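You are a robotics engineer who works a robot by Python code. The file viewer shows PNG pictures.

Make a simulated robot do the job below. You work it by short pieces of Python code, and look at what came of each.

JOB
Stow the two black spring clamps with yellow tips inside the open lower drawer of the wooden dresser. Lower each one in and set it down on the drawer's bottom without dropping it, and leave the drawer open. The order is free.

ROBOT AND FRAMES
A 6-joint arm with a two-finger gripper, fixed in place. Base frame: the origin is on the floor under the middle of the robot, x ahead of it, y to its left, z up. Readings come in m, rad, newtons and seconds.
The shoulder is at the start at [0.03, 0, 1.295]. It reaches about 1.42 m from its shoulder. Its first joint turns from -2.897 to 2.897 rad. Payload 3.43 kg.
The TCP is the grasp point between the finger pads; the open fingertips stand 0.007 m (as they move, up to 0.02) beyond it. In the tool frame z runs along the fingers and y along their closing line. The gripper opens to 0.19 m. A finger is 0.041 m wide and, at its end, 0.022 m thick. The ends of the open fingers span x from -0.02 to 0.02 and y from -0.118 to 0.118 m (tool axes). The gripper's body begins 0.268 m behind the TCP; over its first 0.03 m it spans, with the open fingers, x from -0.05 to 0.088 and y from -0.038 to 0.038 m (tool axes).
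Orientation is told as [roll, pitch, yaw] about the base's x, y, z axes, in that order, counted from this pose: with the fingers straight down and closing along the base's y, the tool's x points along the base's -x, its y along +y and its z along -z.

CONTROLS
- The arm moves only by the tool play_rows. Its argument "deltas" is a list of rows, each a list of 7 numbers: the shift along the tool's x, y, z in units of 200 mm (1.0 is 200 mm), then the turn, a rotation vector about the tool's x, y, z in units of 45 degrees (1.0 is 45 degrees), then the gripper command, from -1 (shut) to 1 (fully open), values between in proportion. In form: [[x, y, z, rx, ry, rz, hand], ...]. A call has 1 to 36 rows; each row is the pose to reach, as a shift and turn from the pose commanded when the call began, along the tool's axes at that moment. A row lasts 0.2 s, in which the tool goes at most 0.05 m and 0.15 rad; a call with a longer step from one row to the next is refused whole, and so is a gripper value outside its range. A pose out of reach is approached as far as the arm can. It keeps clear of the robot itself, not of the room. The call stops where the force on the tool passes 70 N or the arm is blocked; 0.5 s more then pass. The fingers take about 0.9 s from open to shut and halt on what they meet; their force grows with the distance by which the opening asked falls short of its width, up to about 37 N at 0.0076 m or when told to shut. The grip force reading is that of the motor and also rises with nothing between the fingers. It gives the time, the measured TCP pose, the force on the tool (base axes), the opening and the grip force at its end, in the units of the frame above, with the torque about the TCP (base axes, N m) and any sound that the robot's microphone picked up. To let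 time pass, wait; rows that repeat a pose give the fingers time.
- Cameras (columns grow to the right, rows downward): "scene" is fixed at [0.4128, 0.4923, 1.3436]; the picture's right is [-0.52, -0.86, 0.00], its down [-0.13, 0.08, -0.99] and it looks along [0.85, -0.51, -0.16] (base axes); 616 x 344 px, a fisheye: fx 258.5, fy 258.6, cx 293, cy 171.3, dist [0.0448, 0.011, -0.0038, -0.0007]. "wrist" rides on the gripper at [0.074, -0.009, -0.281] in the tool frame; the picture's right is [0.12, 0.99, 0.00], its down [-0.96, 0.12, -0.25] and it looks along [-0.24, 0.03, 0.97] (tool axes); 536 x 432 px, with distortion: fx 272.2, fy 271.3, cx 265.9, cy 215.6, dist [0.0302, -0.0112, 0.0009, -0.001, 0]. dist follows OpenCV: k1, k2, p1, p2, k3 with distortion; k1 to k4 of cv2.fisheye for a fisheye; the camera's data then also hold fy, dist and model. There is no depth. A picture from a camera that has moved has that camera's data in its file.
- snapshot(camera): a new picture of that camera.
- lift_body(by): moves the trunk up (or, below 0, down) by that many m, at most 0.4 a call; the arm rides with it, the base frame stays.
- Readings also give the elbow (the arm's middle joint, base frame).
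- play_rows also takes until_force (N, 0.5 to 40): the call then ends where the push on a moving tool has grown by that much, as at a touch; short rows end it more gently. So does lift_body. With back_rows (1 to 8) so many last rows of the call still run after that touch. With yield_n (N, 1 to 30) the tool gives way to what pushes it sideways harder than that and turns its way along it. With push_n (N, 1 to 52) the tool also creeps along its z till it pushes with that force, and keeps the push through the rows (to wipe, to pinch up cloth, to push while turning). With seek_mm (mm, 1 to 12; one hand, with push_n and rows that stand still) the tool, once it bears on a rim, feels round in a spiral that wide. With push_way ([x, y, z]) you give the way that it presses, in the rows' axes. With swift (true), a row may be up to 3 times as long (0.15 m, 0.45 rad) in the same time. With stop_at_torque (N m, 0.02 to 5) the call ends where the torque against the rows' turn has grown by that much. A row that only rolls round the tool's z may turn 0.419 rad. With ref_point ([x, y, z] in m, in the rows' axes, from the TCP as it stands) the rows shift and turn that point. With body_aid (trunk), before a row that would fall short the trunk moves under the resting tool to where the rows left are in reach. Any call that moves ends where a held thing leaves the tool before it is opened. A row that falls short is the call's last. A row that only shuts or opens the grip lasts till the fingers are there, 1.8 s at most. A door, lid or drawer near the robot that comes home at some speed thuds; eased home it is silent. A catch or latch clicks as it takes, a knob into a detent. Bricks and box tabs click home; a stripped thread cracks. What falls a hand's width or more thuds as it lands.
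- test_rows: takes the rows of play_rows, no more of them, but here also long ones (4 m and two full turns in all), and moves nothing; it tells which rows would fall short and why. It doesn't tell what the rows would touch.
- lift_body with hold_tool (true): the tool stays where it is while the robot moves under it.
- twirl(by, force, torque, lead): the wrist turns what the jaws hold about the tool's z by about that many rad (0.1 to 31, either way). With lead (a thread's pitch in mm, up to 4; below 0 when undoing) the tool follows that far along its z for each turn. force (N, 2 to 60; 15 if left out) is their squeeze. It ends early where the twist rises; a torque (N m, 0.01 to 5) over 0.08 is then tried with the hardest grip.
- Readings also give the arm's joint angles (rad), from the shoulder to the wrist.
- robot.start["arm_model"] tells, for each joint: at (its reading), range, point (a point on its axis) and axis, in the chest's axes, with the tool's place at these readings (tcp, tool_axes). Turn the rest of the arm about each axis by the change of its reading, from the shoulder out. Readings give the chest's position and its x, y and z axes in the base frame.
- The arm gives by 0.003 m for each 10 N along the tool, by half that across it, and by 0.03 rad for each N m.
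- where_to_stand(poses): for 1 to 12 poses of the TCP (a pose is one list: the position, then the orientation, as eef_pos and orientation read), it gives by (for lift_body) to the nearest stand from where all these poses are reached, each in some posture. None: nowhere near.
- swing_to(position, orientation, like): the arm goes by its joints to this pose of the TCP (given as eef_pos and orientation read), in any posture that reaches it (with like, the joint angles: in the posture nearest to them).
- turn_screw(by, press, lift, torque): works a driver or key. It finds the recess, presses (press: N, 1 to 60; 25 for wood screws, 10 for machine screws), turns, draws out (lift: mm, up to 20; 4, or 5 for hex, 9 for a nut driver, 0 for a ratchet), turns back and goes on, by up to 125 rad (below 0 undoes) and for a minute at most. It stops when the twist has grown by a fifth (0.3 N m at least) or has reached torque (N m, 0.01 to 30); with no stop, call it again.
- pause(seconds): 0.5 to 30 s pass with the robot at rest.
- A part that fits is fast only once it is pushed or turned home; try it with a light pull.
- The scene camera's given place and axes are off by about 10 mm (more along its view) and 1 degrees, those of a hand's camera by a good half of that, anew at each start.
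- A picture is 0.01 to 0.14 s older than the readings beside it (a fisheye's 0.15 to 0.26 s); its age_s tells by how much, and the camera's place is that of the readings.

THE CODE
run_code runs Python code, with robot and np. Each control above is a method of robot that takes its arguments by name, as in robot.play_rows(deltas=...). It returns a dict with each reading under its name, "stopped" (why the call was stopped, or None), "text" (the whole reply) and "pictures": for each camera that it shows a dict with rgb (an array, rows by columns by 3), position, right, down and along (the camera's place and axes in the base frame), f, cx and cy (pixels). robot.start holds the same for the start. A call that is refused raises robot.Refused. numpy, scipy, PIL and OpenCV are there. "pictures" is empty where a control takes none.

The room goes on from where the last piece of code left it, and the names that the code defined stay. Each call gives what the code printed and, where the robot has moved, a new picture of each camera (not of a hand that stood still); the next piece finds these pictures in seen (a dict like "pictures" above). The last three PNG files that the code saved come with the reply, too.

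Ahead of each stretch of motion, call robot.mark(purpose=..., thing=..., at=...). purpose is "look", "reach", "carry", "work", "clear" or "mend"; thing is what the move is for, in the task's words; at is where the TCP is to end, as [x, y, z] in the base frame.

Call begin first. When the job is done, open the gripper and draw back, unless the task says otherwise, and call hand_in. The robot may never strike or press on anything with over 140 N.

Request:
begin()

```text
The code runs in /workdir/runs/start0.
time_s: 0.0
eef_pos: [0.6669, -0.1671, 1.1389]
orientation: [0.001, 0.0, 0.0]
wrist_force: [-0.7, 0.1, 0.3]
torque: [0.0, 0.0, 0.0]
gripper_width: 0.1902
grip_force: 0.1
joint angles: [0.258, 0.456, 0.0, 1.782, 0.0, 0.904, -0.258]
elbow: [0.3145, -0.0724, 1.7869]
trunk travel left (down, up): [-0.272, 0.168]
chest position: [0.0009, 0.0001, 1.2937]
chest axes: [[1.0, 0.0002, -0.0008], [-0.0002, 1.0, 0.0], [0.0008, 0.0, 1.0]]
at 0 s; pictures: scene, wrist
```

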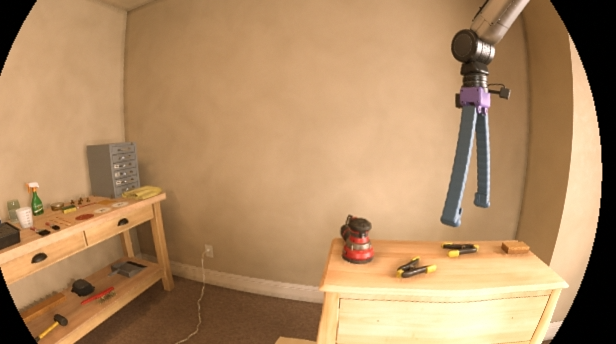

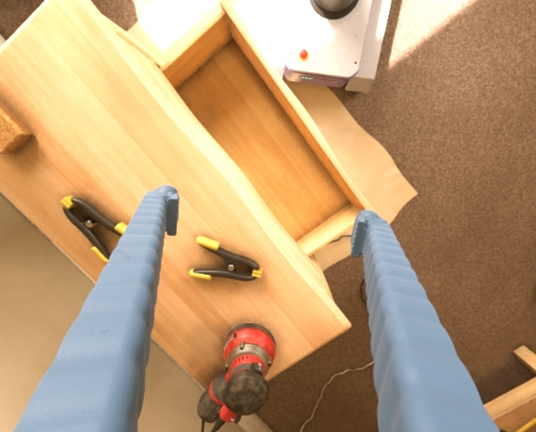

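```python
from PIL import Image
import cv2
print({k:v for k,v in robot.start.items() if k not in('pictures','text')})
P=robot.start['pictures']
for k,v in P.items():
    print(k,{a:b for a,b in v.items() if a!='rgb'})
def save(p,name,box=None,s=3):
    im=Image.fromarray(np.asarray(p['rgb']).astype('uint8'))
    if box: im=im.crop(box)
    im=im.resize((int(im.width*s),int(im.height*s)),Image.BICUBIC); im.save(name)
save(P['scene'],'s.png',(280,180,600,344),4)
save(P['wrist'],'w.png',None,2.5)
```

```text
{'stopped': None, 'time_s': 0.0, 'eef_pos': [0.6669, -0.1671, 1.1389], 'orientation': [0.001, 0.0, 0.0], 'wrist_force': [-0.7, 0.1, 0.3], 'torque': [0.0, 0.0, 0.0], 'gripper_width': 0.1902, 'grip_force': 0.1, 'joint angles': [0.258, 0.456, 0.0, 1.782, 0.0, 0.904, -0.258], 'elbow': [0.3145, -0.0724, 1.7869], 'trunk travel left (down, up)': [-0.272, 0.168], 'chest position': [0.0009, 0.0001, 1.2937], 'chest axes': [[1.0, 0.0002, -0.0008], [-0.0002, 1.0, 0.0], [0.0008, 0.0, 1.0]], 'arm_model': {'at': [0.25848, 0.45605, 0.0, 1.78111, -0.00017, 0.90443, -0.25883], 'range': [[-2.86234, 2.86234], [-1.46608, 2.05949], [0.0, 0.0], [0.03491, 2.56563], [-2.86234, 2.86234], [-2.00713, 2.00713], [-3.00197, 3.00197]], 'point': [[0.0291, 0.0, -0.1765], [0.029, 0.0, 0.0015], [0.1017, -0.0192, 0.1551], [0.3103, -0.0745, 0.4937], [0.4418, -0.1092, 0.4441], [0.6642, -0.168, 0.2636], [0.6642, -0.168, 0.1936]], 'axis': [[0.0008, 0.0, -1.0], [0.2556, 0.9668, 0.0002], [0.0, 0.0, 0.0], [0.2556, 0.9668, 0.0002], [0.7604, -0.201, -0.6175], [0.2556, 0.9668, 0.0001], [0.0008, -0.0001, -1.0]], 'slides': [False, False, False, False, False, False, False], 'tcp': [0.6645, -0.168, -0.1514], 'tool_axes': [[-1.0, -0.0004, -0.0008], [-0.0004, 1.0, -0.0001], [0.0008, -0.0001, -1.0]]}}
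scene {'position': array([0.4128, 0.4923, 1.3436]), 'right': array([-0.5166, -0.8562,  0.    ]), 'down': array([-0.1331,  0.0803, -0.9878]), 'along': array([ 0.8458, -0.5103, -0.1555]), 'f': 258.5, 'cx': 293.0, 'cy': 171.3, 'fy': 258.6, 'dist': array([ 0.0448,  0.011 , -0.0038, -0.0007]), 'model': 'fisheye', 'age_s': 0.208}
wrist {'position': array([ 0.5924, -0.1754,  1.4199]), 'right': array([-0.1185,  0.9929,  0.0013]), 'down': array([0.9619, 0.1145, 0.2484]), 'along': array([ 0.2464,  0.0306, -0.9687]), 'f': 272.2, 'cx': 265.9, 'cy': 215.6, 'fy': 271.3, 'dist': array([ 0.0302, -0.0112,  0.0009, -0.001 ,  0.    ]), 'model': 'radial', 'age_s': 0.046}
at 0 s; pictures: s.png, w.png
```

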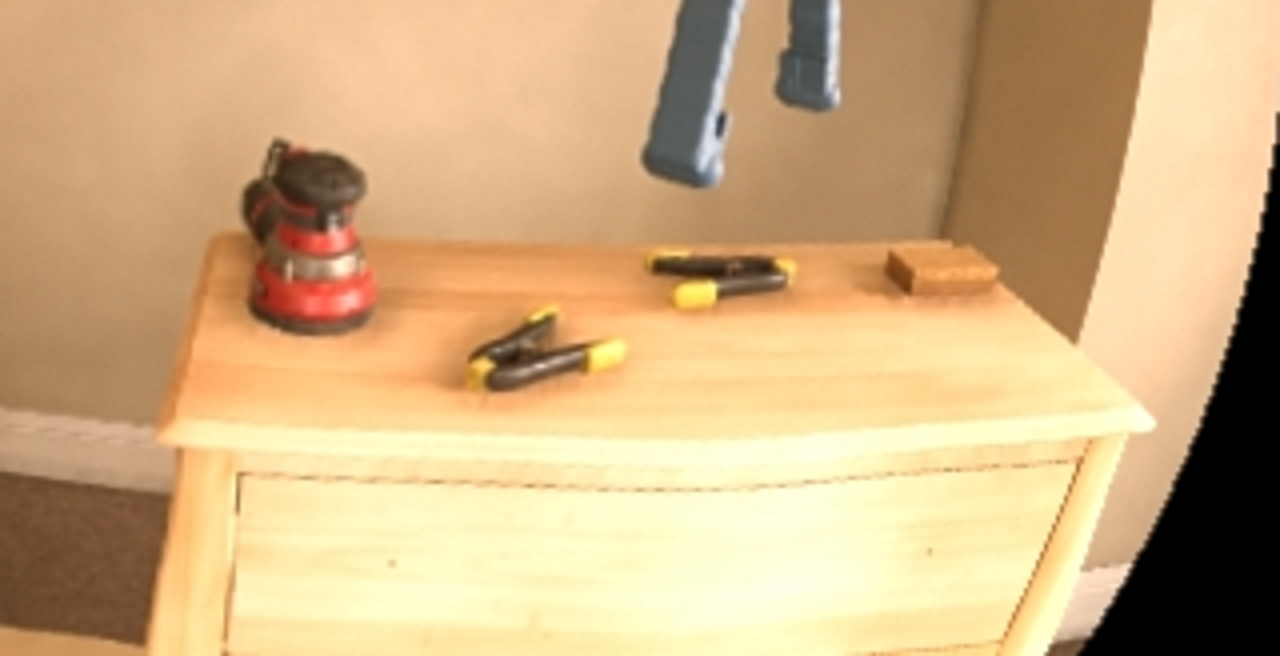

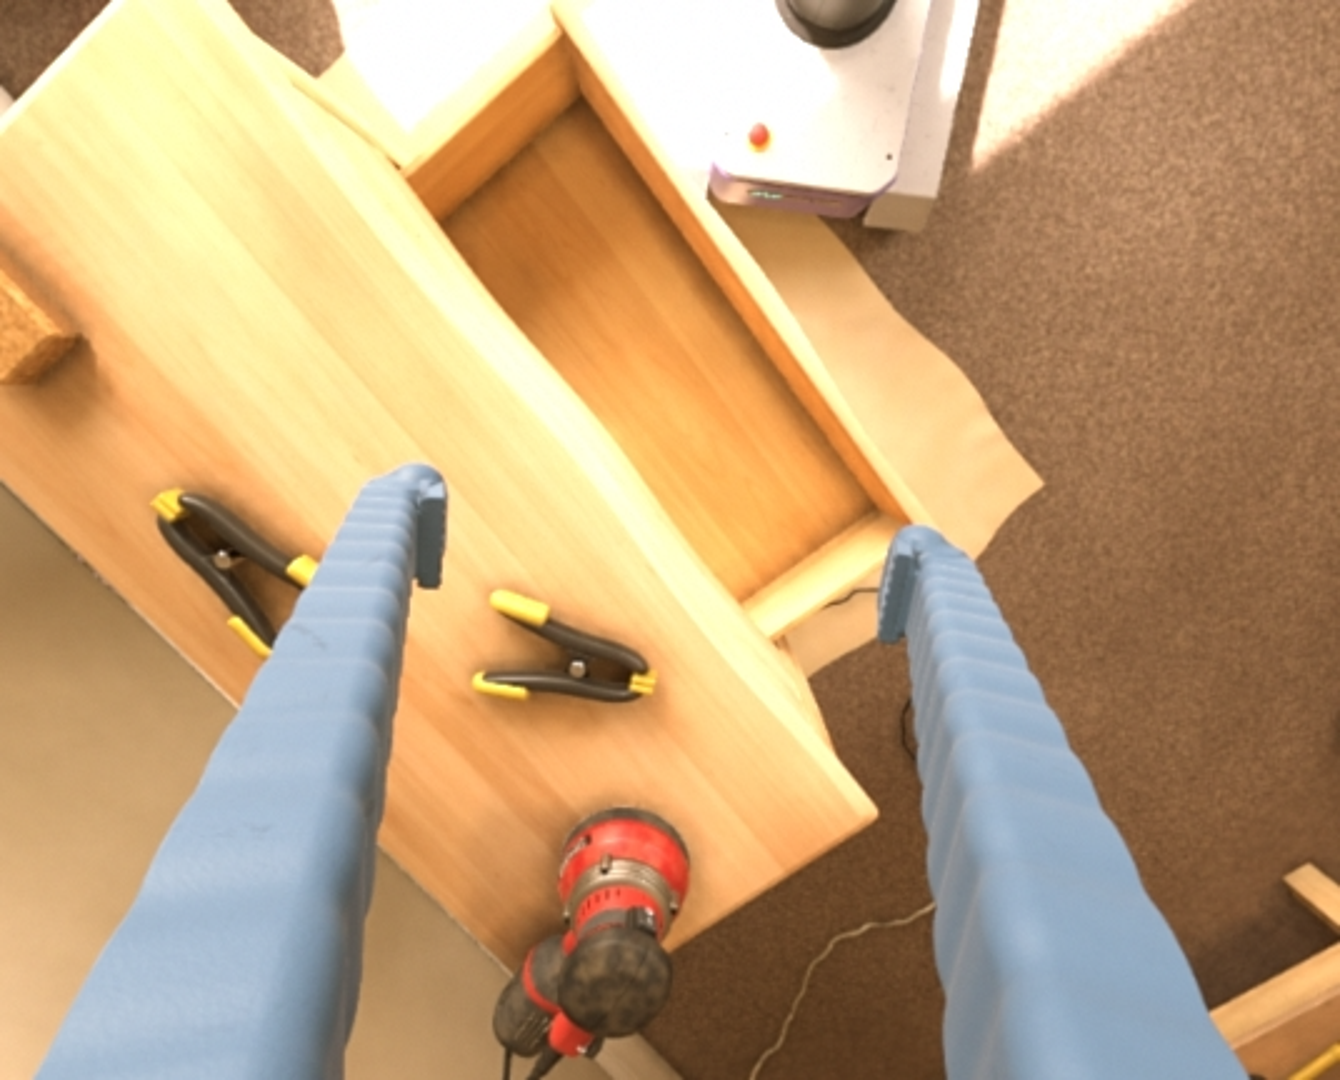

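```python
def K(p): return np.array([[p['f'],0,p['cx']],[0,p['fy'],p['cy']],[0,0,1.]])
def Rm(p):
    M=np.array([p['right'],p['down'],p['along']]).T
    u,_,vt=np.linalg.svd(M); return u@vt
def ray(p,uv):
    pt=np.array(uv,float).reshape(1,1,2)
    if p['model']=='fisheye': n=cv2.fisheye.undistortPoints(pt,K(p),np.array(p['dist'],float))
    else: n=cv2.undistortPoints(pt,K(p),np.array(p['dist'],float))
    d=Rm(p)@np.array([*n.ravel(),1]); return np.array(p['position']),d/np.linalg.norm(d)
def proj(p,X):
    X=np.atleast_2d(np.array(X,float)); c=(X-p['position'])@Rm(p)
    if p['model']=='fisheye': r,_=cv2.fisheye.projectPoints(c.reshape(-1,1,3),np.zeros(3),np.zeros(3),K(p),np.array(p['dist'],float))
    else: r,_=cv2.projectPoints(c.reshape(-1,1,3),np.zeros(3),np.zeros(3),K(p),np.array(p['dist'],float))
    return r.reshape(-1,2)
def tri(*obs):
    A=np.zeros((3,3));b=np.zeros(3);rs=[ray(p,uv) for p,uv in obs]
    for o,d in rs:
        M=np.eye(3)-np.outer(d,d);A+=M;b+=M@o
    X=np.linalg.solve(A,b)
    return X.round(4),[round(float(np.linalg.norm(np.cross(X-o,d))),4) for o,d in rs]
def onz(p,uv,z):
    o,d=ray(p,uv); return (o+d*(z-o[2])/d[2]).round(4)
S0,W0=P['scene'],P['wrist']
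sc=lambda x,y:(280+(x+.5)/4-.5,180+(y+.5)/4-.5)
wr=lambda x,y:((x+.5)/2.5-.5,(y+.5)/2.5-.5)
for n,a,b in [('A nose',(478,375),(645,683)),('A h1',(622,350),(493,598)),('A h2',(553,313),(477,680)),('B nose',(787,267),(165,503)),('corner FL',(160,437),(877,815)),('B h1 start',(716,293),(295,566)),('cork',(912,294),(82,338))]:
    print(n,tri((S0,sc(*a)),(W0,wr(*b))))
save(W0,'w.png',(130,0,430,300),4)
save(S0,'s.png',(200,200,460,344),5)
```

```text
A nose (array([ 0.841 , -0.1633,  0.9007]), [0.0074, 0.0074])
A h1 (array([ 0.7801, -0.2924,  0.9007]), [0.0086, 0.0086])
A h2 (array([ 0.8551, -0.2996,  0.9043]), [0.0049, 0.0049])
B nose (array([ 0.7242, -0.5291,  0.9221]), [0.0103, 0.0103])
corner FL (array([0.9658, 0.0657, 0.8668]), [0.006, 0.006])
B h1 start (array([ 0.7641, -0.4419,  0.9118]), [0.0117, 0.0117])
cork (array([ 0.6095, -0.5934,  0.9056]), [0.0152, 0.0152])
at 0 s; pictures: w.png, s.png
```

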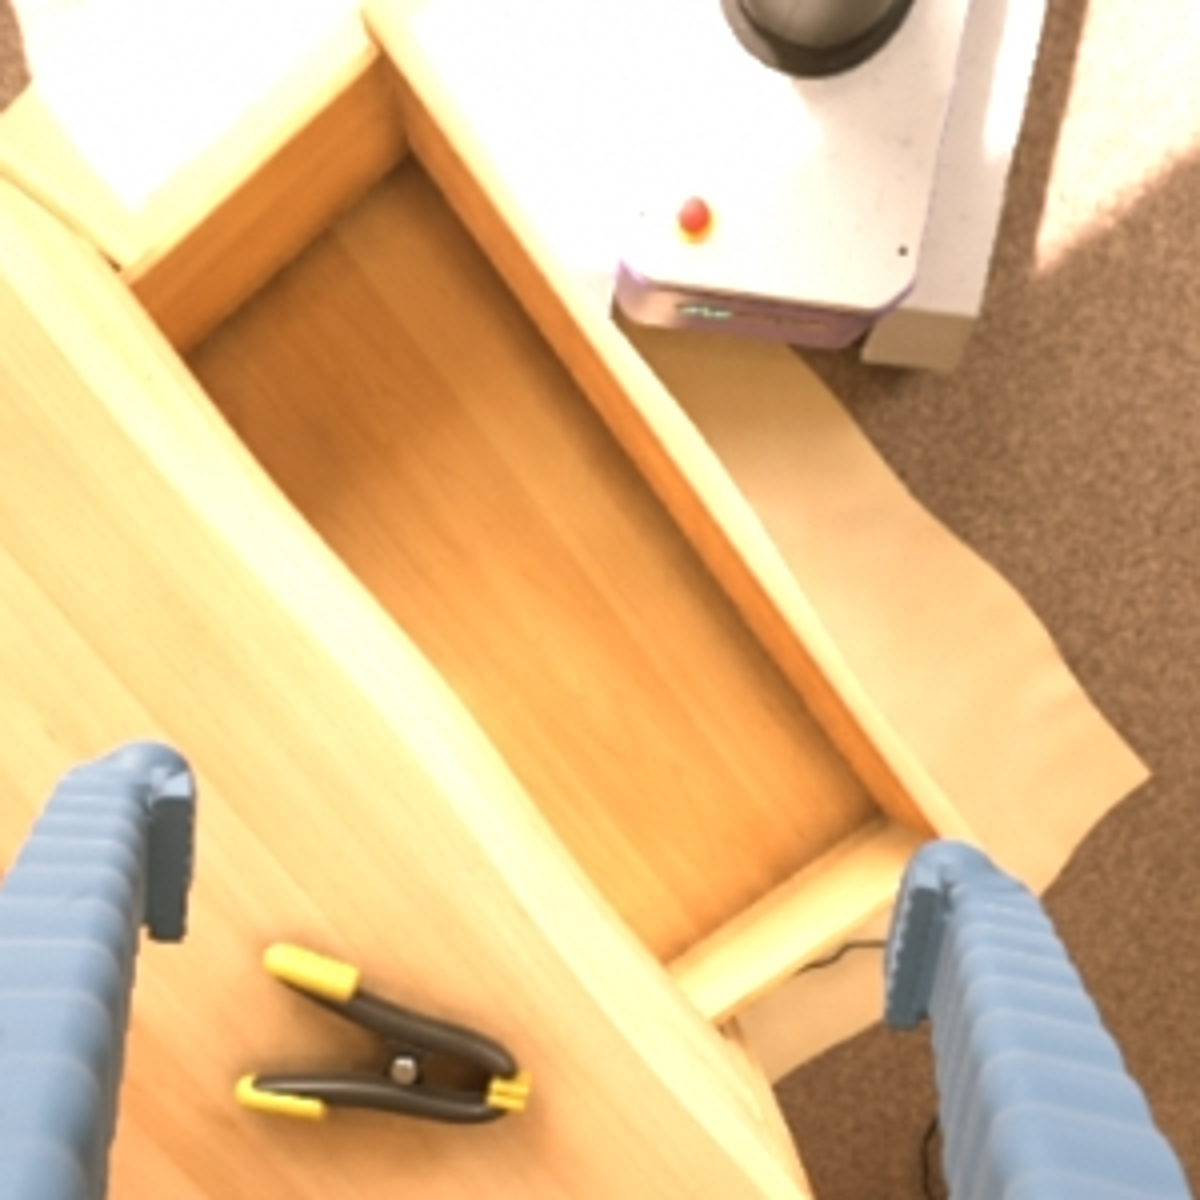

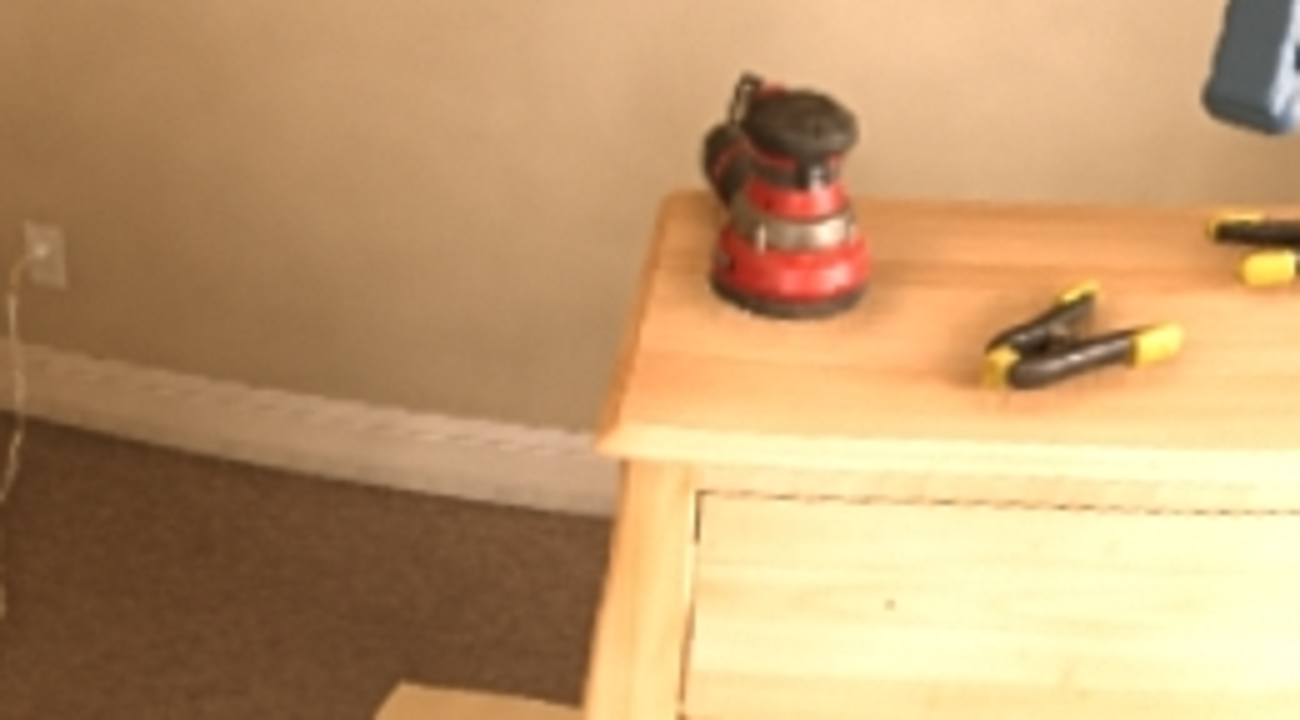

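```python
from scipy.spatial.transform import Rotation as Ro, Slerp
for n,b in [('FL',(877,815)),('e1',(770,640)),('e2',(640,470)),('e3',(520,325)),('e4',(400,170)),('e5',(230,5)),('back1',(0,480)),('back2',(510,975)),('side',(675,950)),('sander',(625,870)),('pivA',(577,668)),('pivB',(223,558)),('Bh2',(268,652))]:
    print(n,onz(W0,wr(*b),0.89))
w2=lambda x,y:(130+(x+.5)/4-.5,(y+.5)/4-.5)
for z in (0.2,0.3,0.4,0.5):
    print(z,[onz(W0,w2(*b),z)[:2].tolist() for b in [(410,155),(880,812),(190,355),(668,965)]])
for z in (0.4,0.5,0.6,0.7):
    print('rim',z,[onz(W0,w2(*b),z)[:2].tolist() for b in [(380,52),(940,840),(130,287),(715,1015)]])
R0=np.diag([-1.,1,-1])
def Rof(rpy): return Ro.from_euler('xyz',rpy).as_matrix()@R0
last=robot.start
def hand(w): return float(np.clip(2*w/0.19-1,-1,1))
def rows_from(poses,st=None):
    st=st or last
    p0=np.array(st['eef_pos']);Ra=Rof(st['orientation'])
    return [[*(Ra.T@(np.array(p)-p0)/0.2),*(Ro.from_matrix(Ra.T@R).as_rotvec()/(np.pi/4)),h] for p,R,h in poses]
def ease(n):
    t=np.arange(1,n+1)/n; return 0.5*(t*t*(3-2*t))+0.5*t
def line(p1,rpy,h0,h1,step=0.035,rstep=0.11,st=None,nmin=2):
    st=st or last
    p0=np.array(st['eef_pos']);Ra=Rof(st['orientation']);Rb=Rof(rpy);p1=np.array(p1,float)
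    rv=Ro.from_matrix(Ra.T@Rb).as_rotvec()
    n=int(max(nmin,np.ceil(np.linalg.norm(p1-p0)/step),np.ceil(np.linalg.norm(rv)/rstep)))
    return [(p0+s*(p1-p0),Ra@Ro.from_rotvec(s*rv).as_matrix(),h0+s*(h1-h0)) for s in ease(n)]
def play(poses,**k):
    global last
    r=robot.play_rows(deltas=[[float(x) for x in q] for q in rows_from(poses)],**k); last=r; print(r['text']); return r
ps=line([0.83,-0.22,1.0],[0,0,np.radians(80)],1,hand(0.11))
print(robot.test_rows(deltas=[[float(x) for x in q] for q in rows_from(ps)])['text'])
for z in (0.25,0.35,0.45):
    print(robot.where_to_stand(poses=[[0.83,-0.22,0.9,0,0,1.4],[0.77,-0.49,0.9,0,0,.8],[0.58,-0.12,z,0,0,.78]])['text'])
```

```text
FL [0.9569 0.0586 0.89  ]
e1 [ 0.8029 -0.0617  0.89  ]
e2 [ 0.6734 -0.1852  0.89  ]
e3 [ 0.5763 -0.2851  0.89  ]
e4 [ 0.4834 -0.3742  0.89  ]
e5 [ 0.3988 -0.4859  0.89  ]
back1 [ 0.74   -0.6726  0.89  ]
back2 [ 1.1683 -0.254   0.89  ]
side [ 1.1224 -0.1022  0.89  ]
sander [ 1.0407 -0.1582  0.89  ]
pivA [ 0.8472 -0.2194  0.89  ]
pivB [ 0.7838 -0.5078  0.89  ]
Bh2 [ 0.8617 -0.4744  0.89  ]
0.2 [[0.202, -0.3536], [0.7966, 0.2354], [0.4092, -0.5617], [1.0087, 0.0225]]
0.3 [[0.234, -0.339], [0.7799, 0.2017], [0.4242, -0.53], [0.9746, 0.0062]]
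0.4 [[0.266, -0.3244], [0.7631, 0.168], [0.4392, -0.4984], [0.9404, -0.01]]
0.5 [[0.298, -0.3098], [0.7464, 0.1343], [0.4543, -0.4667], [0.9063, -0.0262]]
rim 0.4 [[0.1967, -0.3543], [0.7834, 0.2303], [0.3928, -0.5499], [0.9874, 0.0445]]
rim 0.5 [[0.2355, -0.3368], [0.7647, 0.1905], [0.4123, -0.5132], [0.9487, 0.0229]]
rim 0.6 [[0.2743, -0.3192], [0.7459, 0.1507], [0.4319, -0.4764], [0.9099, 0.0014]]
rim 0.7 [[0.3131, -0.3017], [0.7272, 0.1109], [0.4515, -0.4397], [0.8712, -0.0202]]
every row is in reach
by: -0.1
by: 0.0
by: 0.0
at 0 s; pictures: scene, wrist
```

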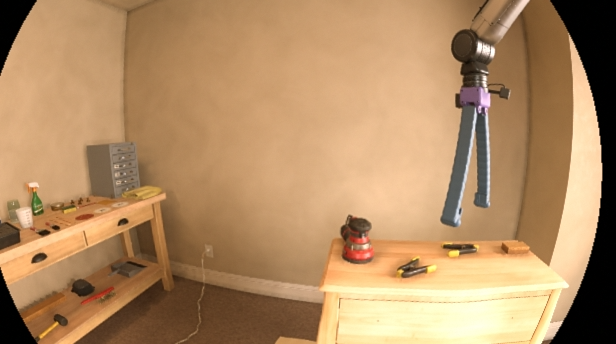

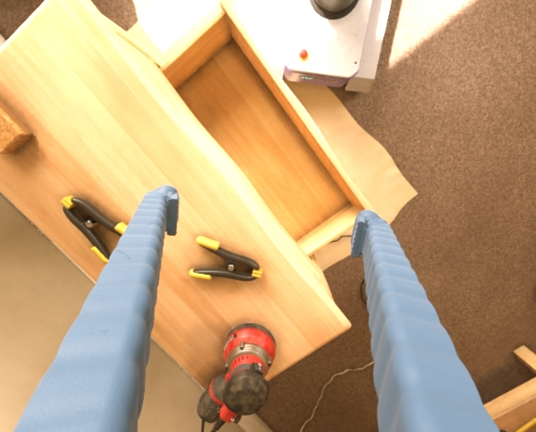

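```python
robot.mark(purpose="reach",thing="first black spring clamp",at=[0.84,-0.22,0.90])
r=play(line([0.84,-0.22,1.0],[0,0,np.radians(80)],1,hand(0.10)))
```

```text
time_s: 3.9
eef_pos: [0.8382, -0.2218, 1.0017]
orientation: [-0.002, -0.002, 1.393]
wrist_force: [0.5, -0.3, -1.1]
torque: [-0.01, -0.02, 0.0]
gripper_width: 0.1004
grip_force: 0.0
joint angles: [0.269, 0.859, 0.0, 1.335, 0.003, 0.946, -1.663]
elbow: [0.4764, -0.1211, 1.6348]
joints allow a turn about the tool's z of: [4.538, -1.222]
trunk travel left (down, up): [-0.272, 0.168]
chest position: [0.0013, -0.0, 1.2937]
chest axes: [[1.0, 0.0002, -0.0011], [-0.0002, 1.0, 0.0], [0.0011, 0.0, 1.0]]
at 4 s; pictures: scene, wrist
```

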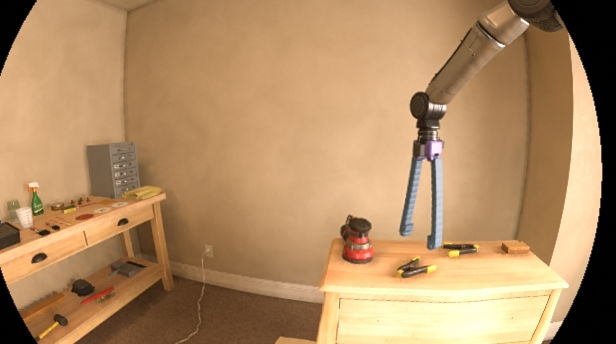

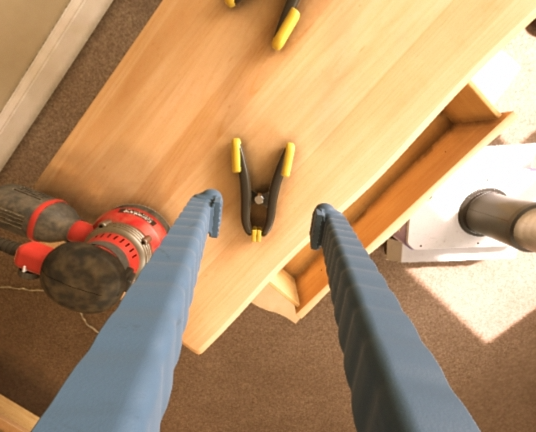

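```python
W1=seen['wrist'];S1=seen['scene']
save(W1,'a.png',(200,125,330,255),8)
save(W0,'b.png',(175,215,275,300),10)
save(W1,'c.png',(240,60,536,360),4)
```

```text
at 4 s; pictures: a.png, b.png, c.png
```

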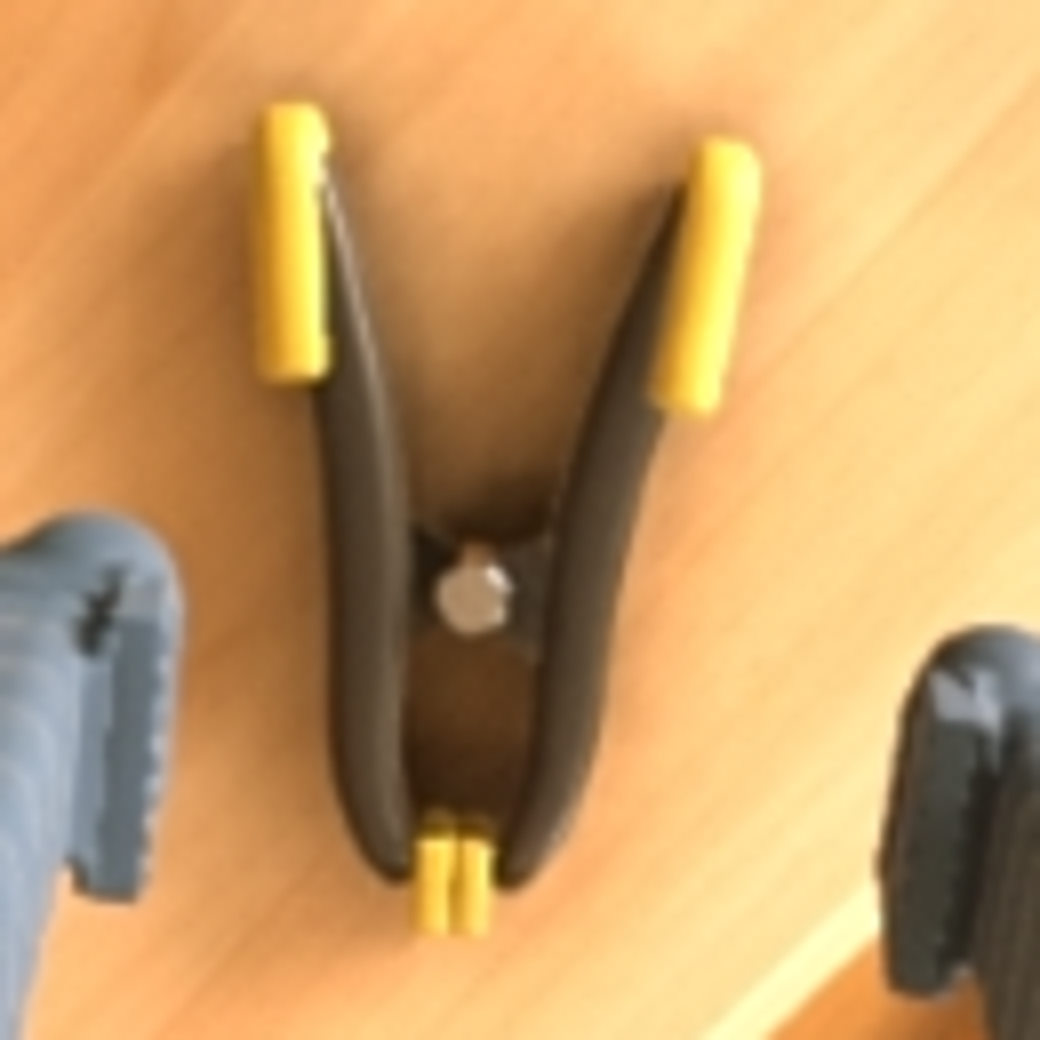

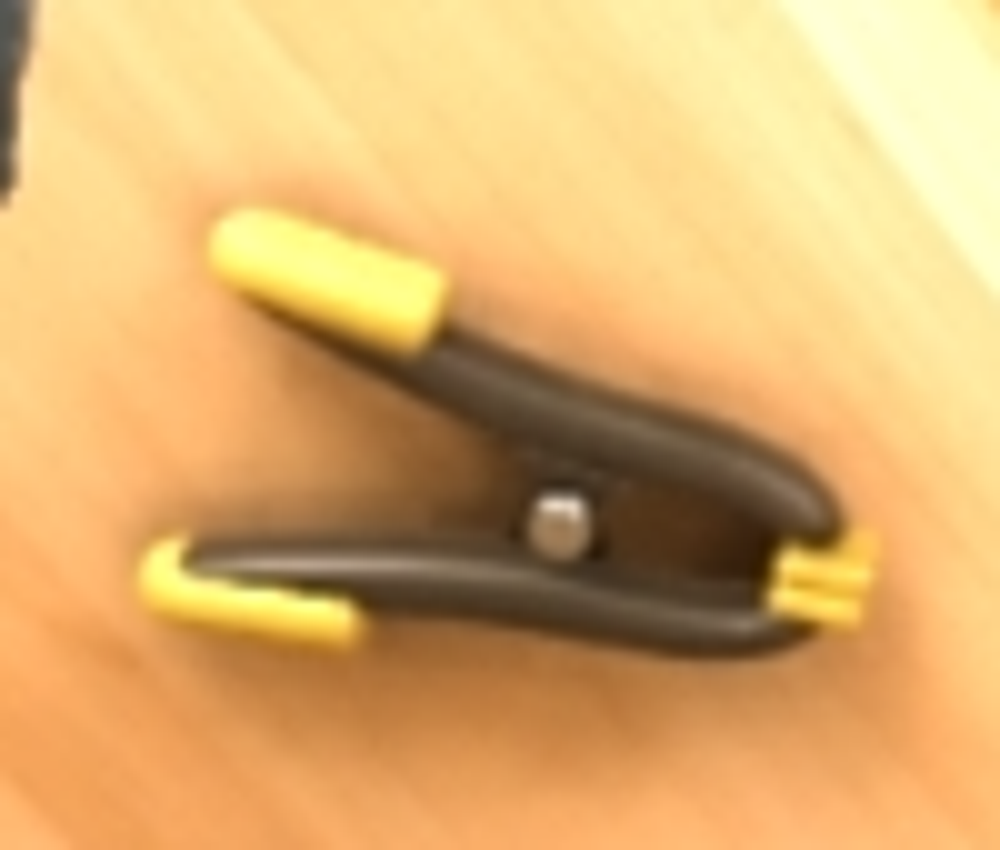

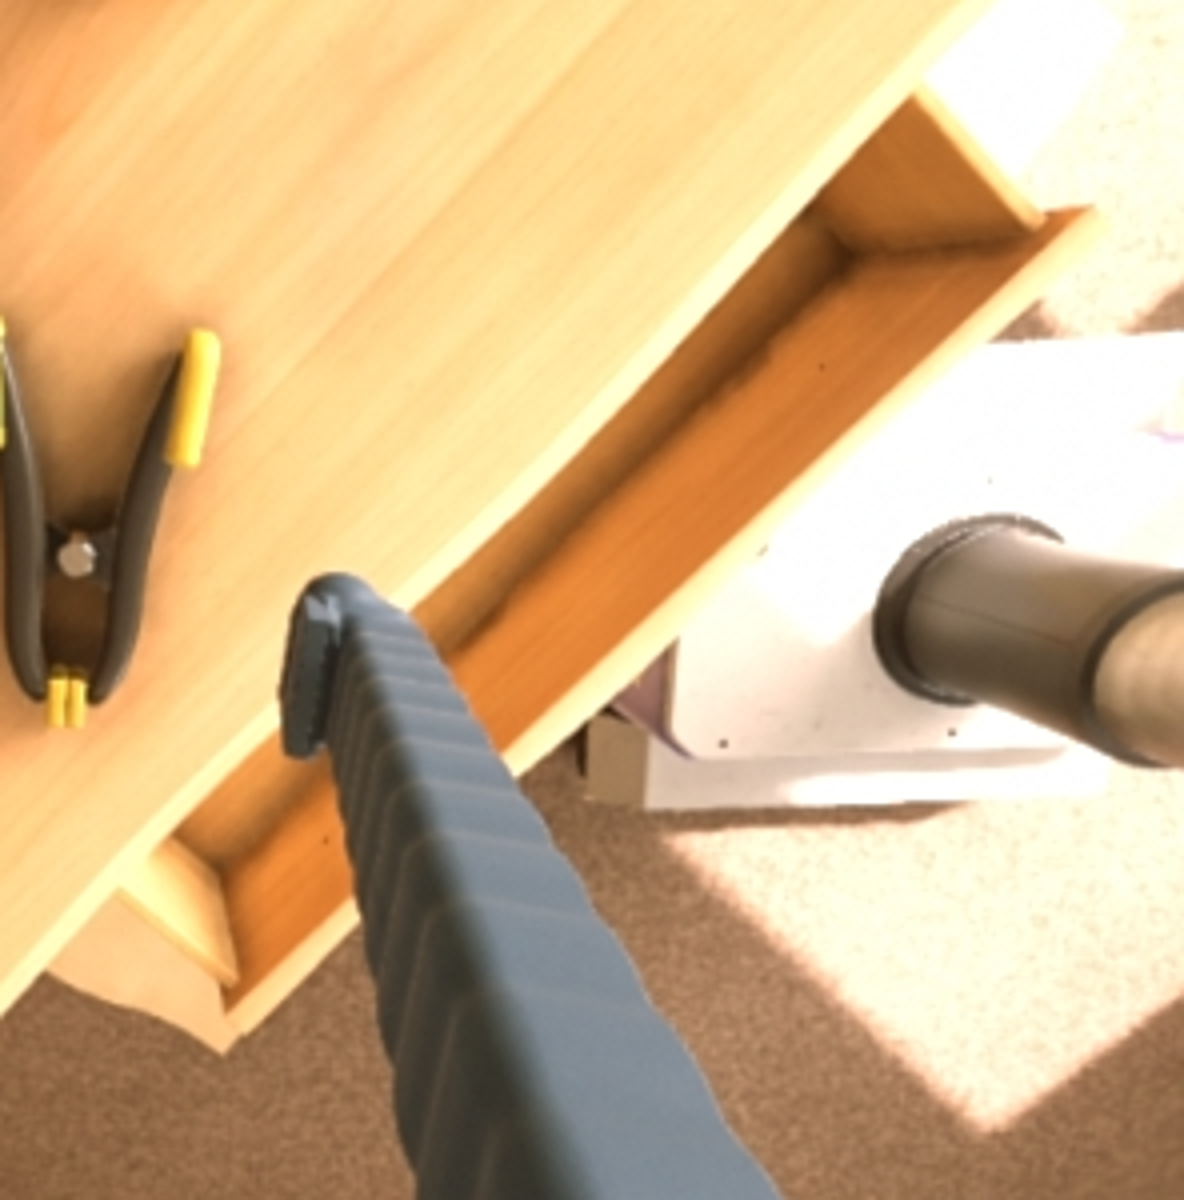

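```python
from scipy.optimize import least_squares
def cr(x0,y0,s): return lambda x,y:(x0+(x+.5)/s-.5,y0+(y+.5)/s-.5)
a=cr(200,125,8);b=cr(175,215,10);c=cr(240,60,4)
pts={
'piv':[(W0,b(560,527)),(W1,a(472,600))],
'nose':[(W0,b(866,594)),(W1,a(452,933))],
'h1':[(W0,b(215,262)),(W1,a(728,141)),(S0,sc(624,346))],
'h2':[(W0,b(140,585)),(W1,a(295,104)),(S0,sc(556,311))],
'h2s':[(W0,b(362,628)),(W1,a(298,381))],
'FL':[(W0,wr(877,815)),(W1,(199.5,354)),(S0,sc(158,437))],
'botR':[(W0,w2(410,155)),(W1,c(852,258))],
'botL':[(W0,w2(880,812)),(W1,c(220,872))],
'rimR':[(W0,w2(380,52)),(W1,c(1034,229))],
'paper':[(W0,wr(1043,485)),(W1,c(226,1054))],
}
for k,v in pts.items(): print(k,tri(*v))
def adj(p,x):
    d=x[6:12] if p['model']=='fisheye' else x[:6]
    R=Rm(p);q=dict(p);q['position']=p['position']+R@d[:3];R2=R@Ro.from_rotvec(d[3:]).as_matrix()
    q['right'],q['down'],q['along']=R2.T;return q
def ba(pts,extra=None):
    ks=list(pts);x0=np.r_[np.zeros(12),np.concatenate([tri(*pts[k])[0] for k in ks])]
    def f(x):
        r=[x[:3]/0.004,x[3:6]/0.007,x[6:9]/0.008,x[9:12]/0.012]
        X={k:x[12+3*i:15+3*i] for i,k in enumerate(ks)}
        for k in ks:
            for p,uv in pts[k]: r.append((proj(adj(p,x),X[k])[0]-uv)/0.7)
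        if extra: r.append(extra(X))
        return np.concatenate(r)
    s=least_squares(f,x0,loss='soft_l1');C=np.sqrt(np.diag(np.linalg.inv(s.jac.T@s.jac)))
    print(s.x[:12].round(4),s.cost)
    for i,k in enumerate(ks): print(k,s.x[12+3*i:15+3*i].round(4),C[12+3*i:15+3*i].round(4))
    return s.x[:12]
cx=ba(pts,lambda X:np.array([X['paper'][2]/0.01]))
Wa=adj(W1,cx)
for n,q in [('piv',(472,600)),('nose',(452,933)),('h1',(728,141)),('h2',(295,104)),('l1',(328,590)),('r1',(620,610)),('l2',(330,730)),('r2',(598,745)),('l0',(320,460)),('r0',(645,480))]: print(n,onz(Wa,a(*q),0.895),onz(W1,a(*q),0.895))
p=np.array(last['eef_pos']);R=Rof(last['orientation'])
for y in(-.05,.05):
  for x in (-.02,.02):
    print(x,y,((proj(Wa,p+R@[x,y,0.007])[0]-[200,125]+.5)*8).round(),((proj(W1,p+R@[x,y,0.007])[0]-[200,125]+.5)*8).round())
save(S1,'a.png',(380,200,500,300),8)
```

```text
piv (array([ 0.8482, -0.2197,  0.8889]), [0.0004, 0.0004])
nose (array([ 0.8566, -0.154 ,  0.8871]), [0.0009, 0.0009])
h1 (array([ 0.7898, -0.2992,  0.8961]), [0.0078, 0.0089, 0.0151])
h2 (array([ 0.8645, -0.3089,  0.899 ]), [0.0055, 0.0074, 0.0106])
h2s (array([ 0.8774, -0.2605,  0.8861]), [0.0012, 0.0012])
FL (array([0.9711, 0.0652, 0.8628]), [0.0056, 0.003, 0.0066])
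botR (array([ 0.2696, -0.3239,  0.4131]), [0.0015, 0.0015])
botL (array([0.7595, 0.1618, 0.4101]), [0.0032, 0.0032])
rimR (array([ 0.2592, -0.3281,  0.5635]), [0.0025, 0.0025])
paper (array([0.7314, 0.5995, 0.0649]), [0.0054, 0.0054])
[ 0.0008 -0.0008 -0.001   0.0052 -0.0059 -0.0016 -0.0037  0.0042  0.0044
 -0.0055 -0.014   0.0103] 4.230830820493501
piv [ 0.8495 -0.222   0.8808] [0.0017 0.0018 0.0079]
nose [ 0.8578 -0.1554  0.8793] [0.0016 0.0015 0.0076]
h1 [ 0.7985 -0.3019  0.8762] [0.0018 0.0026 0.0076]
h2 [ 0.8759 -0.3129  0.8761] [0.0023 0.0027 0.0079]
h2s [ 0.8794 -0.2639  0.8772] [0.0022 0.0021 0.0081]
FL [0.9809 0.0738 0.8469] [0.0026 0.003  0.0065]
botR [ 0.2529 -0.333   0.3797] [0.0081 0.0051 0.015 ]
botL [0.7599 0.1671 0.3811] [0.0027 0.0063 0.0171]
rimR [ 0.2448 -0.3361  0.5404] [0.0071 0.0049 0.0109]
paper [0.7318 0.6288 0.0017] [0.006  0.0071 0.01  ]
piv [ 0.8491 -0.2243  0.895 ] [ 0.8477 -0.2213  0.895 ]
nose [ 0.857  -0.1606  0.895 ] [ 0.8556 -0.1576  0.895 ]
h1 [ 0.8   -0.302  0.895] [ 0.7987 -0.2989  0.895 ]
h2 [ 0.8738 -0.3123  0.895 ] [ 0.8723 -0.3092  0.895 ]
l1 [ 0.875  -0.2276  0.895 ] [ 0.8736 -0.2246  0.895 ]
r1 [ 0.8224 -0.2209  0.895 ] [ 0.8211 -0.2179  0.895 ]
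l2 [ 0.8768 -0.2014  0.895 ] [ 0.8754 -0.1984  0.895 ]
r2 [ 0.8277 -0.1958  0.895 ] [ 0.8263 -0.1927  0.895 ]
l0 [ 0.8746 -0.2512  0.895 ] [ 0.8731 -0.2482  0.895 ]
r0 [ 0.8168 -0.2443  0.895 ] [ 0.8155 -0.2413  0.895 ]
-0.02 -0.05 [154. 845.] [146. 830.]
0.02 -0.05 [177. 563.] [169. 546.]
-0.02 0.05 [868. 928.] [862. 911.]
0.02 0.05 [914. 651.] [908. 633.]
at 4 s; pictures: a.png
```

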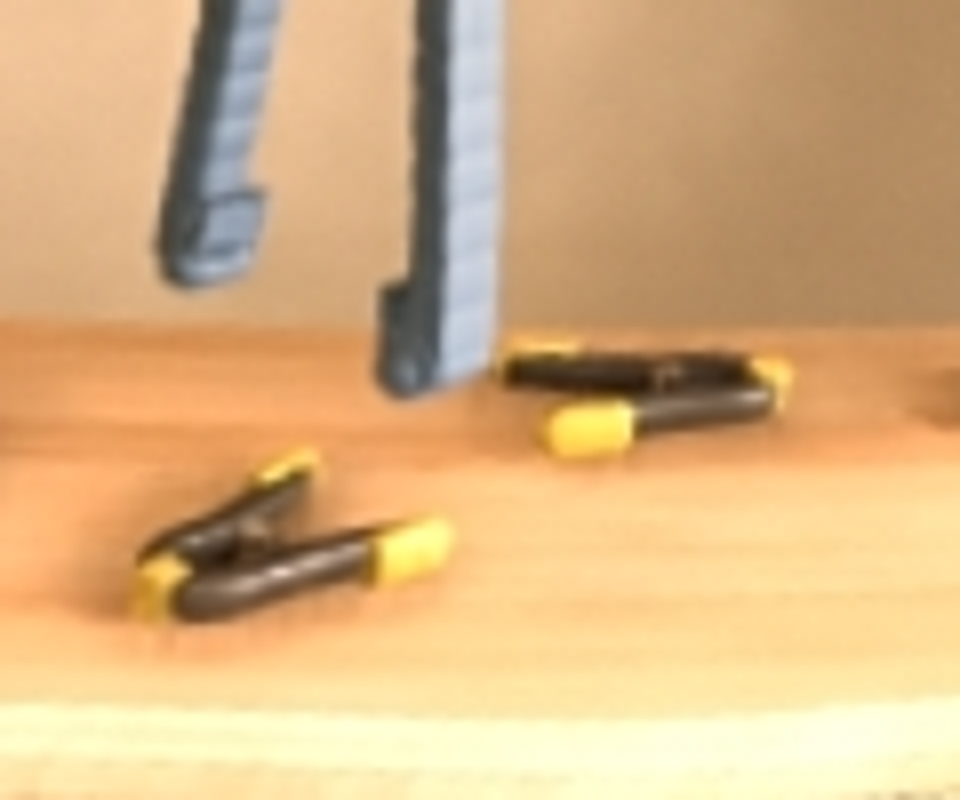

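```python
st1=last
s8=cr(380,200,8)
def tp(st,v): return np.array(st['eef_pos'])+Rof(st['orientation'])@np.array(v)
known=[(S1,s8(203,274),tp(st1,[0,-0.061,0.011])),(S1,s8(440,378),tp(st1,[0,0.061,0.011])),
       (S0,sc(683,170),tp(robot.start,[0,0.107,0.002])),(S0,sc(810,102),tp(robot.start,[0,-0.107,0.002]))]
for p,uv,X in known: print(np.round(uv,1),proj(p,X).round(1),proj(adj(p,cx),X).round(1))
def ba(pts,extra=None):
    ks=list(pts);x0=np.r_[np.zeros(12),np.concatenate([tri(*pts[k])[0] for k in ks])]
    def f(x):
        r=[x[:3]/0.004,x[3:6]/0.007,x[6:9]/0.008,x[9:12]/0.012]
        X={k:x[12+3*i:15+3*i] for i,k in enumerate(ks)}
        for k in ks:
            for p,uv in pts[k]: r.append((proj(adj(p,x),X[k])[0]-uv)/0.7)
        for p,uv,Y in known: r.append((proj(adj(p,x),Y)[0]-uv)/1.0)
        if extra: r.append(extra(X))
        return np.concatenate(r)
    s=least_squares(f,x0,loss='soft_l1');C=np.sqrt(np.diag(np.linalg.inv(s.jac.T@s.jac)))
    print(s.x[:12].round(4),s.cost)
    for i,k in enumerate(ks): print(k,s.x[12+3*i:15+3*i].round(4),C[12+3*i:15+3*i].round(4))
    return s.x[:12]
pts['nose'].append((S1,s8(150,572)))
cx=ba(pts,lambda X:np.array([X['paper'][2]/0.01]))
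Sa=adj(S1,cx)
for z in (0.85,0.86,0.87,0.88,0.89):
    print(z,((proj(Sa,[[0.857,-0.157,z],[0.806,-0.255,z]])-[380,200]+.5)*8).round().tolist())
```

```text
[404.9 233.8] [[399.7 236.4]] [[405.5 233.2]]
[434.6 246.8] [[425.7 249.5]] [[431.8 246. ]]
[450.4 222.1] [[441.8 226.1]] [[448.5 221.9]]
[482.1 205.1] [[474.1 208.9]] [[480.2 204.6]]
[ 0.0005  0.0012 -0.0017  0.0055 -0.0051 -0.0034 -0.0064  0.0064  0.0126
 -0.0056 -0.0109  0.0053] 7.91025221234865
piv [ 0.8495 -0.2211  0.8854] [0.0017 0.0016 0.006 ]
nose [ 0.857  -0.1561  0.8883] [0.0016 0.0014 0.0044]
h1 [ 0.7991 -0.3005  0.8798] [0.0018 0.0022 0.0042]
h2 [ 0.8761 -0.3113  0.8797] [0.0022 0.0023 0.0045]
h2s [ 0.8792 -0.2626  0.882 ] [0.0021 0.0019 0.0059]
FL [0.9799 0.0737 0.8502] [0.0026 0.0029 0.0047]
botR [ 0.2562 -0.3326  0.3859] [0.0079 0.0053 0.0139]
botL [0.7597 0.1658 0.3875] [0.0028 0.0062 0.0159]
rimR [ 0.2482 -0.3357  0.5457] [0.0067 0.005  0.0094]
paper [0.7307 0.6297 0.0026] [0.0064 0.0073 0.0103]
0.85 [[139.0, 656.0], [367.0, 621.0]]
0.86 [[142.0, 635.0], [371.0, 601.0]]
0.87 [[146.0, 615.0], [375.0, 581.0]]
0.88 [[149.0, 594.0], [379.0, 561.0]]
0.89 [[152.0, 573.0], [383.0, 540.0]]
at 4 s; pictures: none, as the robot has not moved
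```

```python
robot.mark(purpose="reach",thing="first black spring clamp",at=[0.850,-0.215,0.886])
yawA=np.radians(82.5)
r=play(line([0.850,-0.215,0.900],[0,0,yawA],hand(0.10),hand(0.082),step=0.018))
```

```text
time_s: 6.0
eef_pos: [0.8495, -0.214, 0.9017]
orientation: [0.003, 0.007, 1.444]
wrist_force: [-0.6, -0.4, 0.1]
torque: [0.0, 0.01, -0.01]
gripper_width: 0.0813
grip_force: 0.0
joint angles: [0.253, 0.979, 0.0, 1.33, -0.009, 0.833, -1.689]
elbow: [0.5132, -0.1244, 1.5749]
joints allow a turn about the tool's z of: [4.712, -1.222]
trunk travel left (down, up): [-0.272, 0.168]
chest position: [0.0012, 0.0001, 1.2937]
chest axes: [[1.0, 0.0001, -0.001], [-0.0001, 1.0, 0.0], [0.001, 0.0, 1.0]]
at 6 s; pictures: scene, wrist
```

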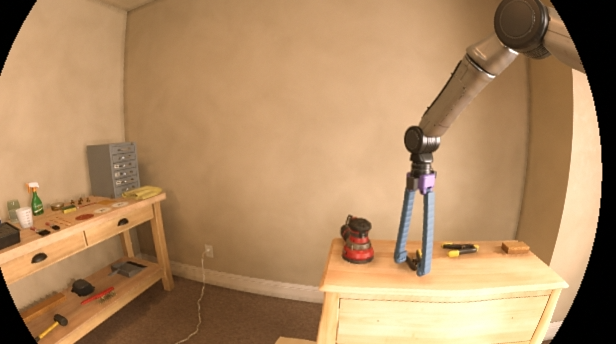

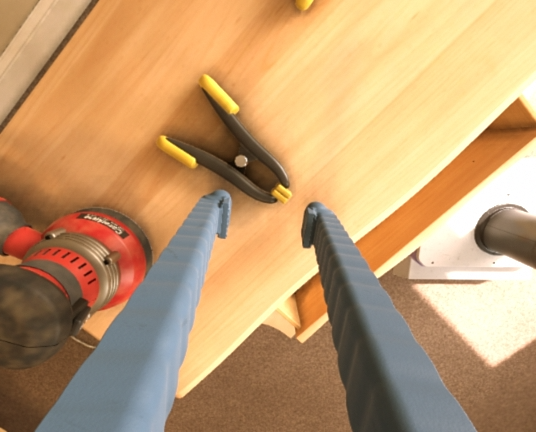

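```python
W2=seen['wrist'];S2=seen['scene'];st2=last
save(W2,'a.png',(190,125,340,285),6)
save(S2,'b.png',(380,220,460,300),12)
```

```text
at 6 s; pictures: a.png, b.png
```

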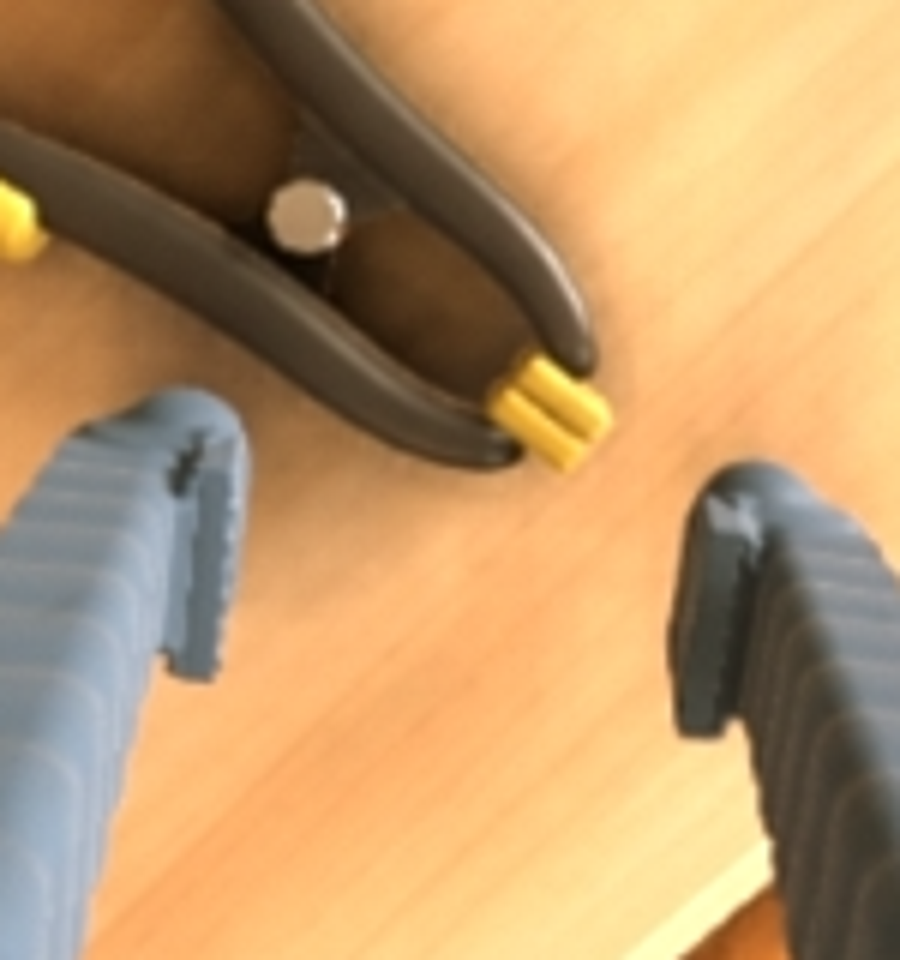

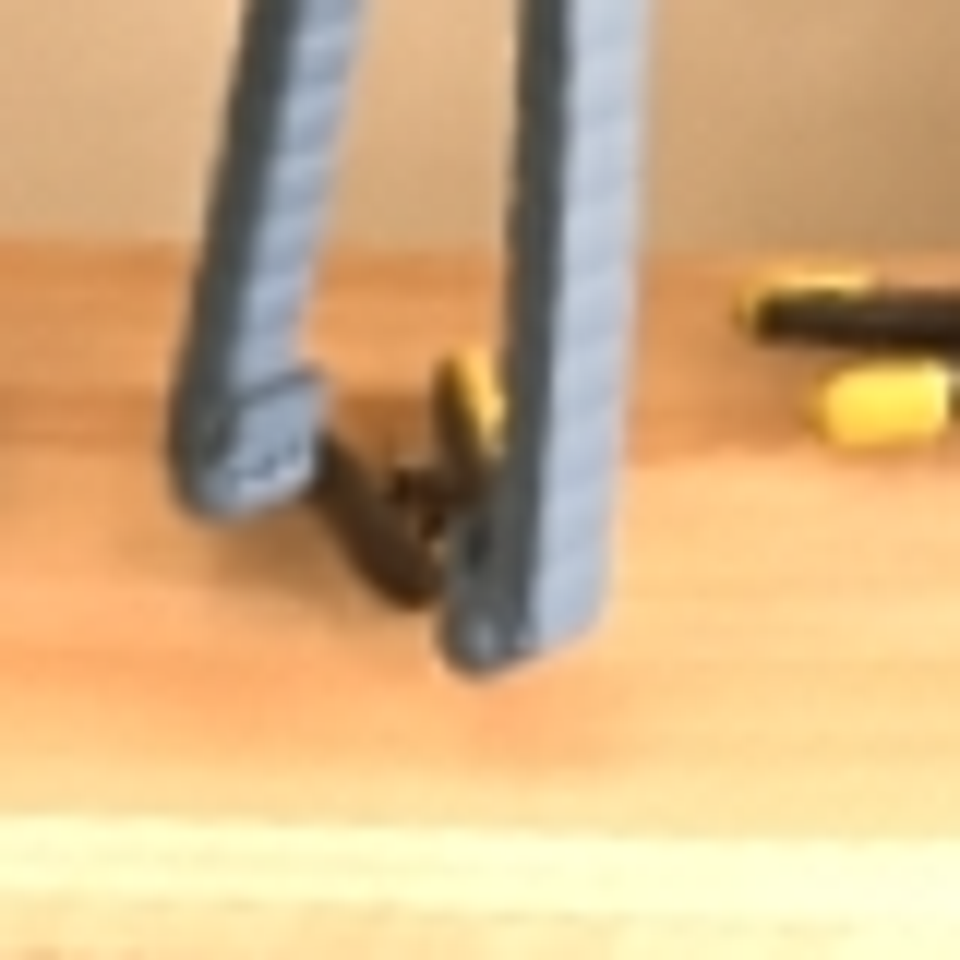

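```python
W2b=robot.snapshot(camera='wrist')['pictures']['wrist']
save(W2b,'a.png',(145,60,305,220),6)
print(np.abs(W2b['rgb'].astype(float)-W2['rgb']).mean())
save(S2,'b.png',(320,200,580,320),4)
```

```text
6.041632117191819
at 6 s; pictures: a.png, b.png
```

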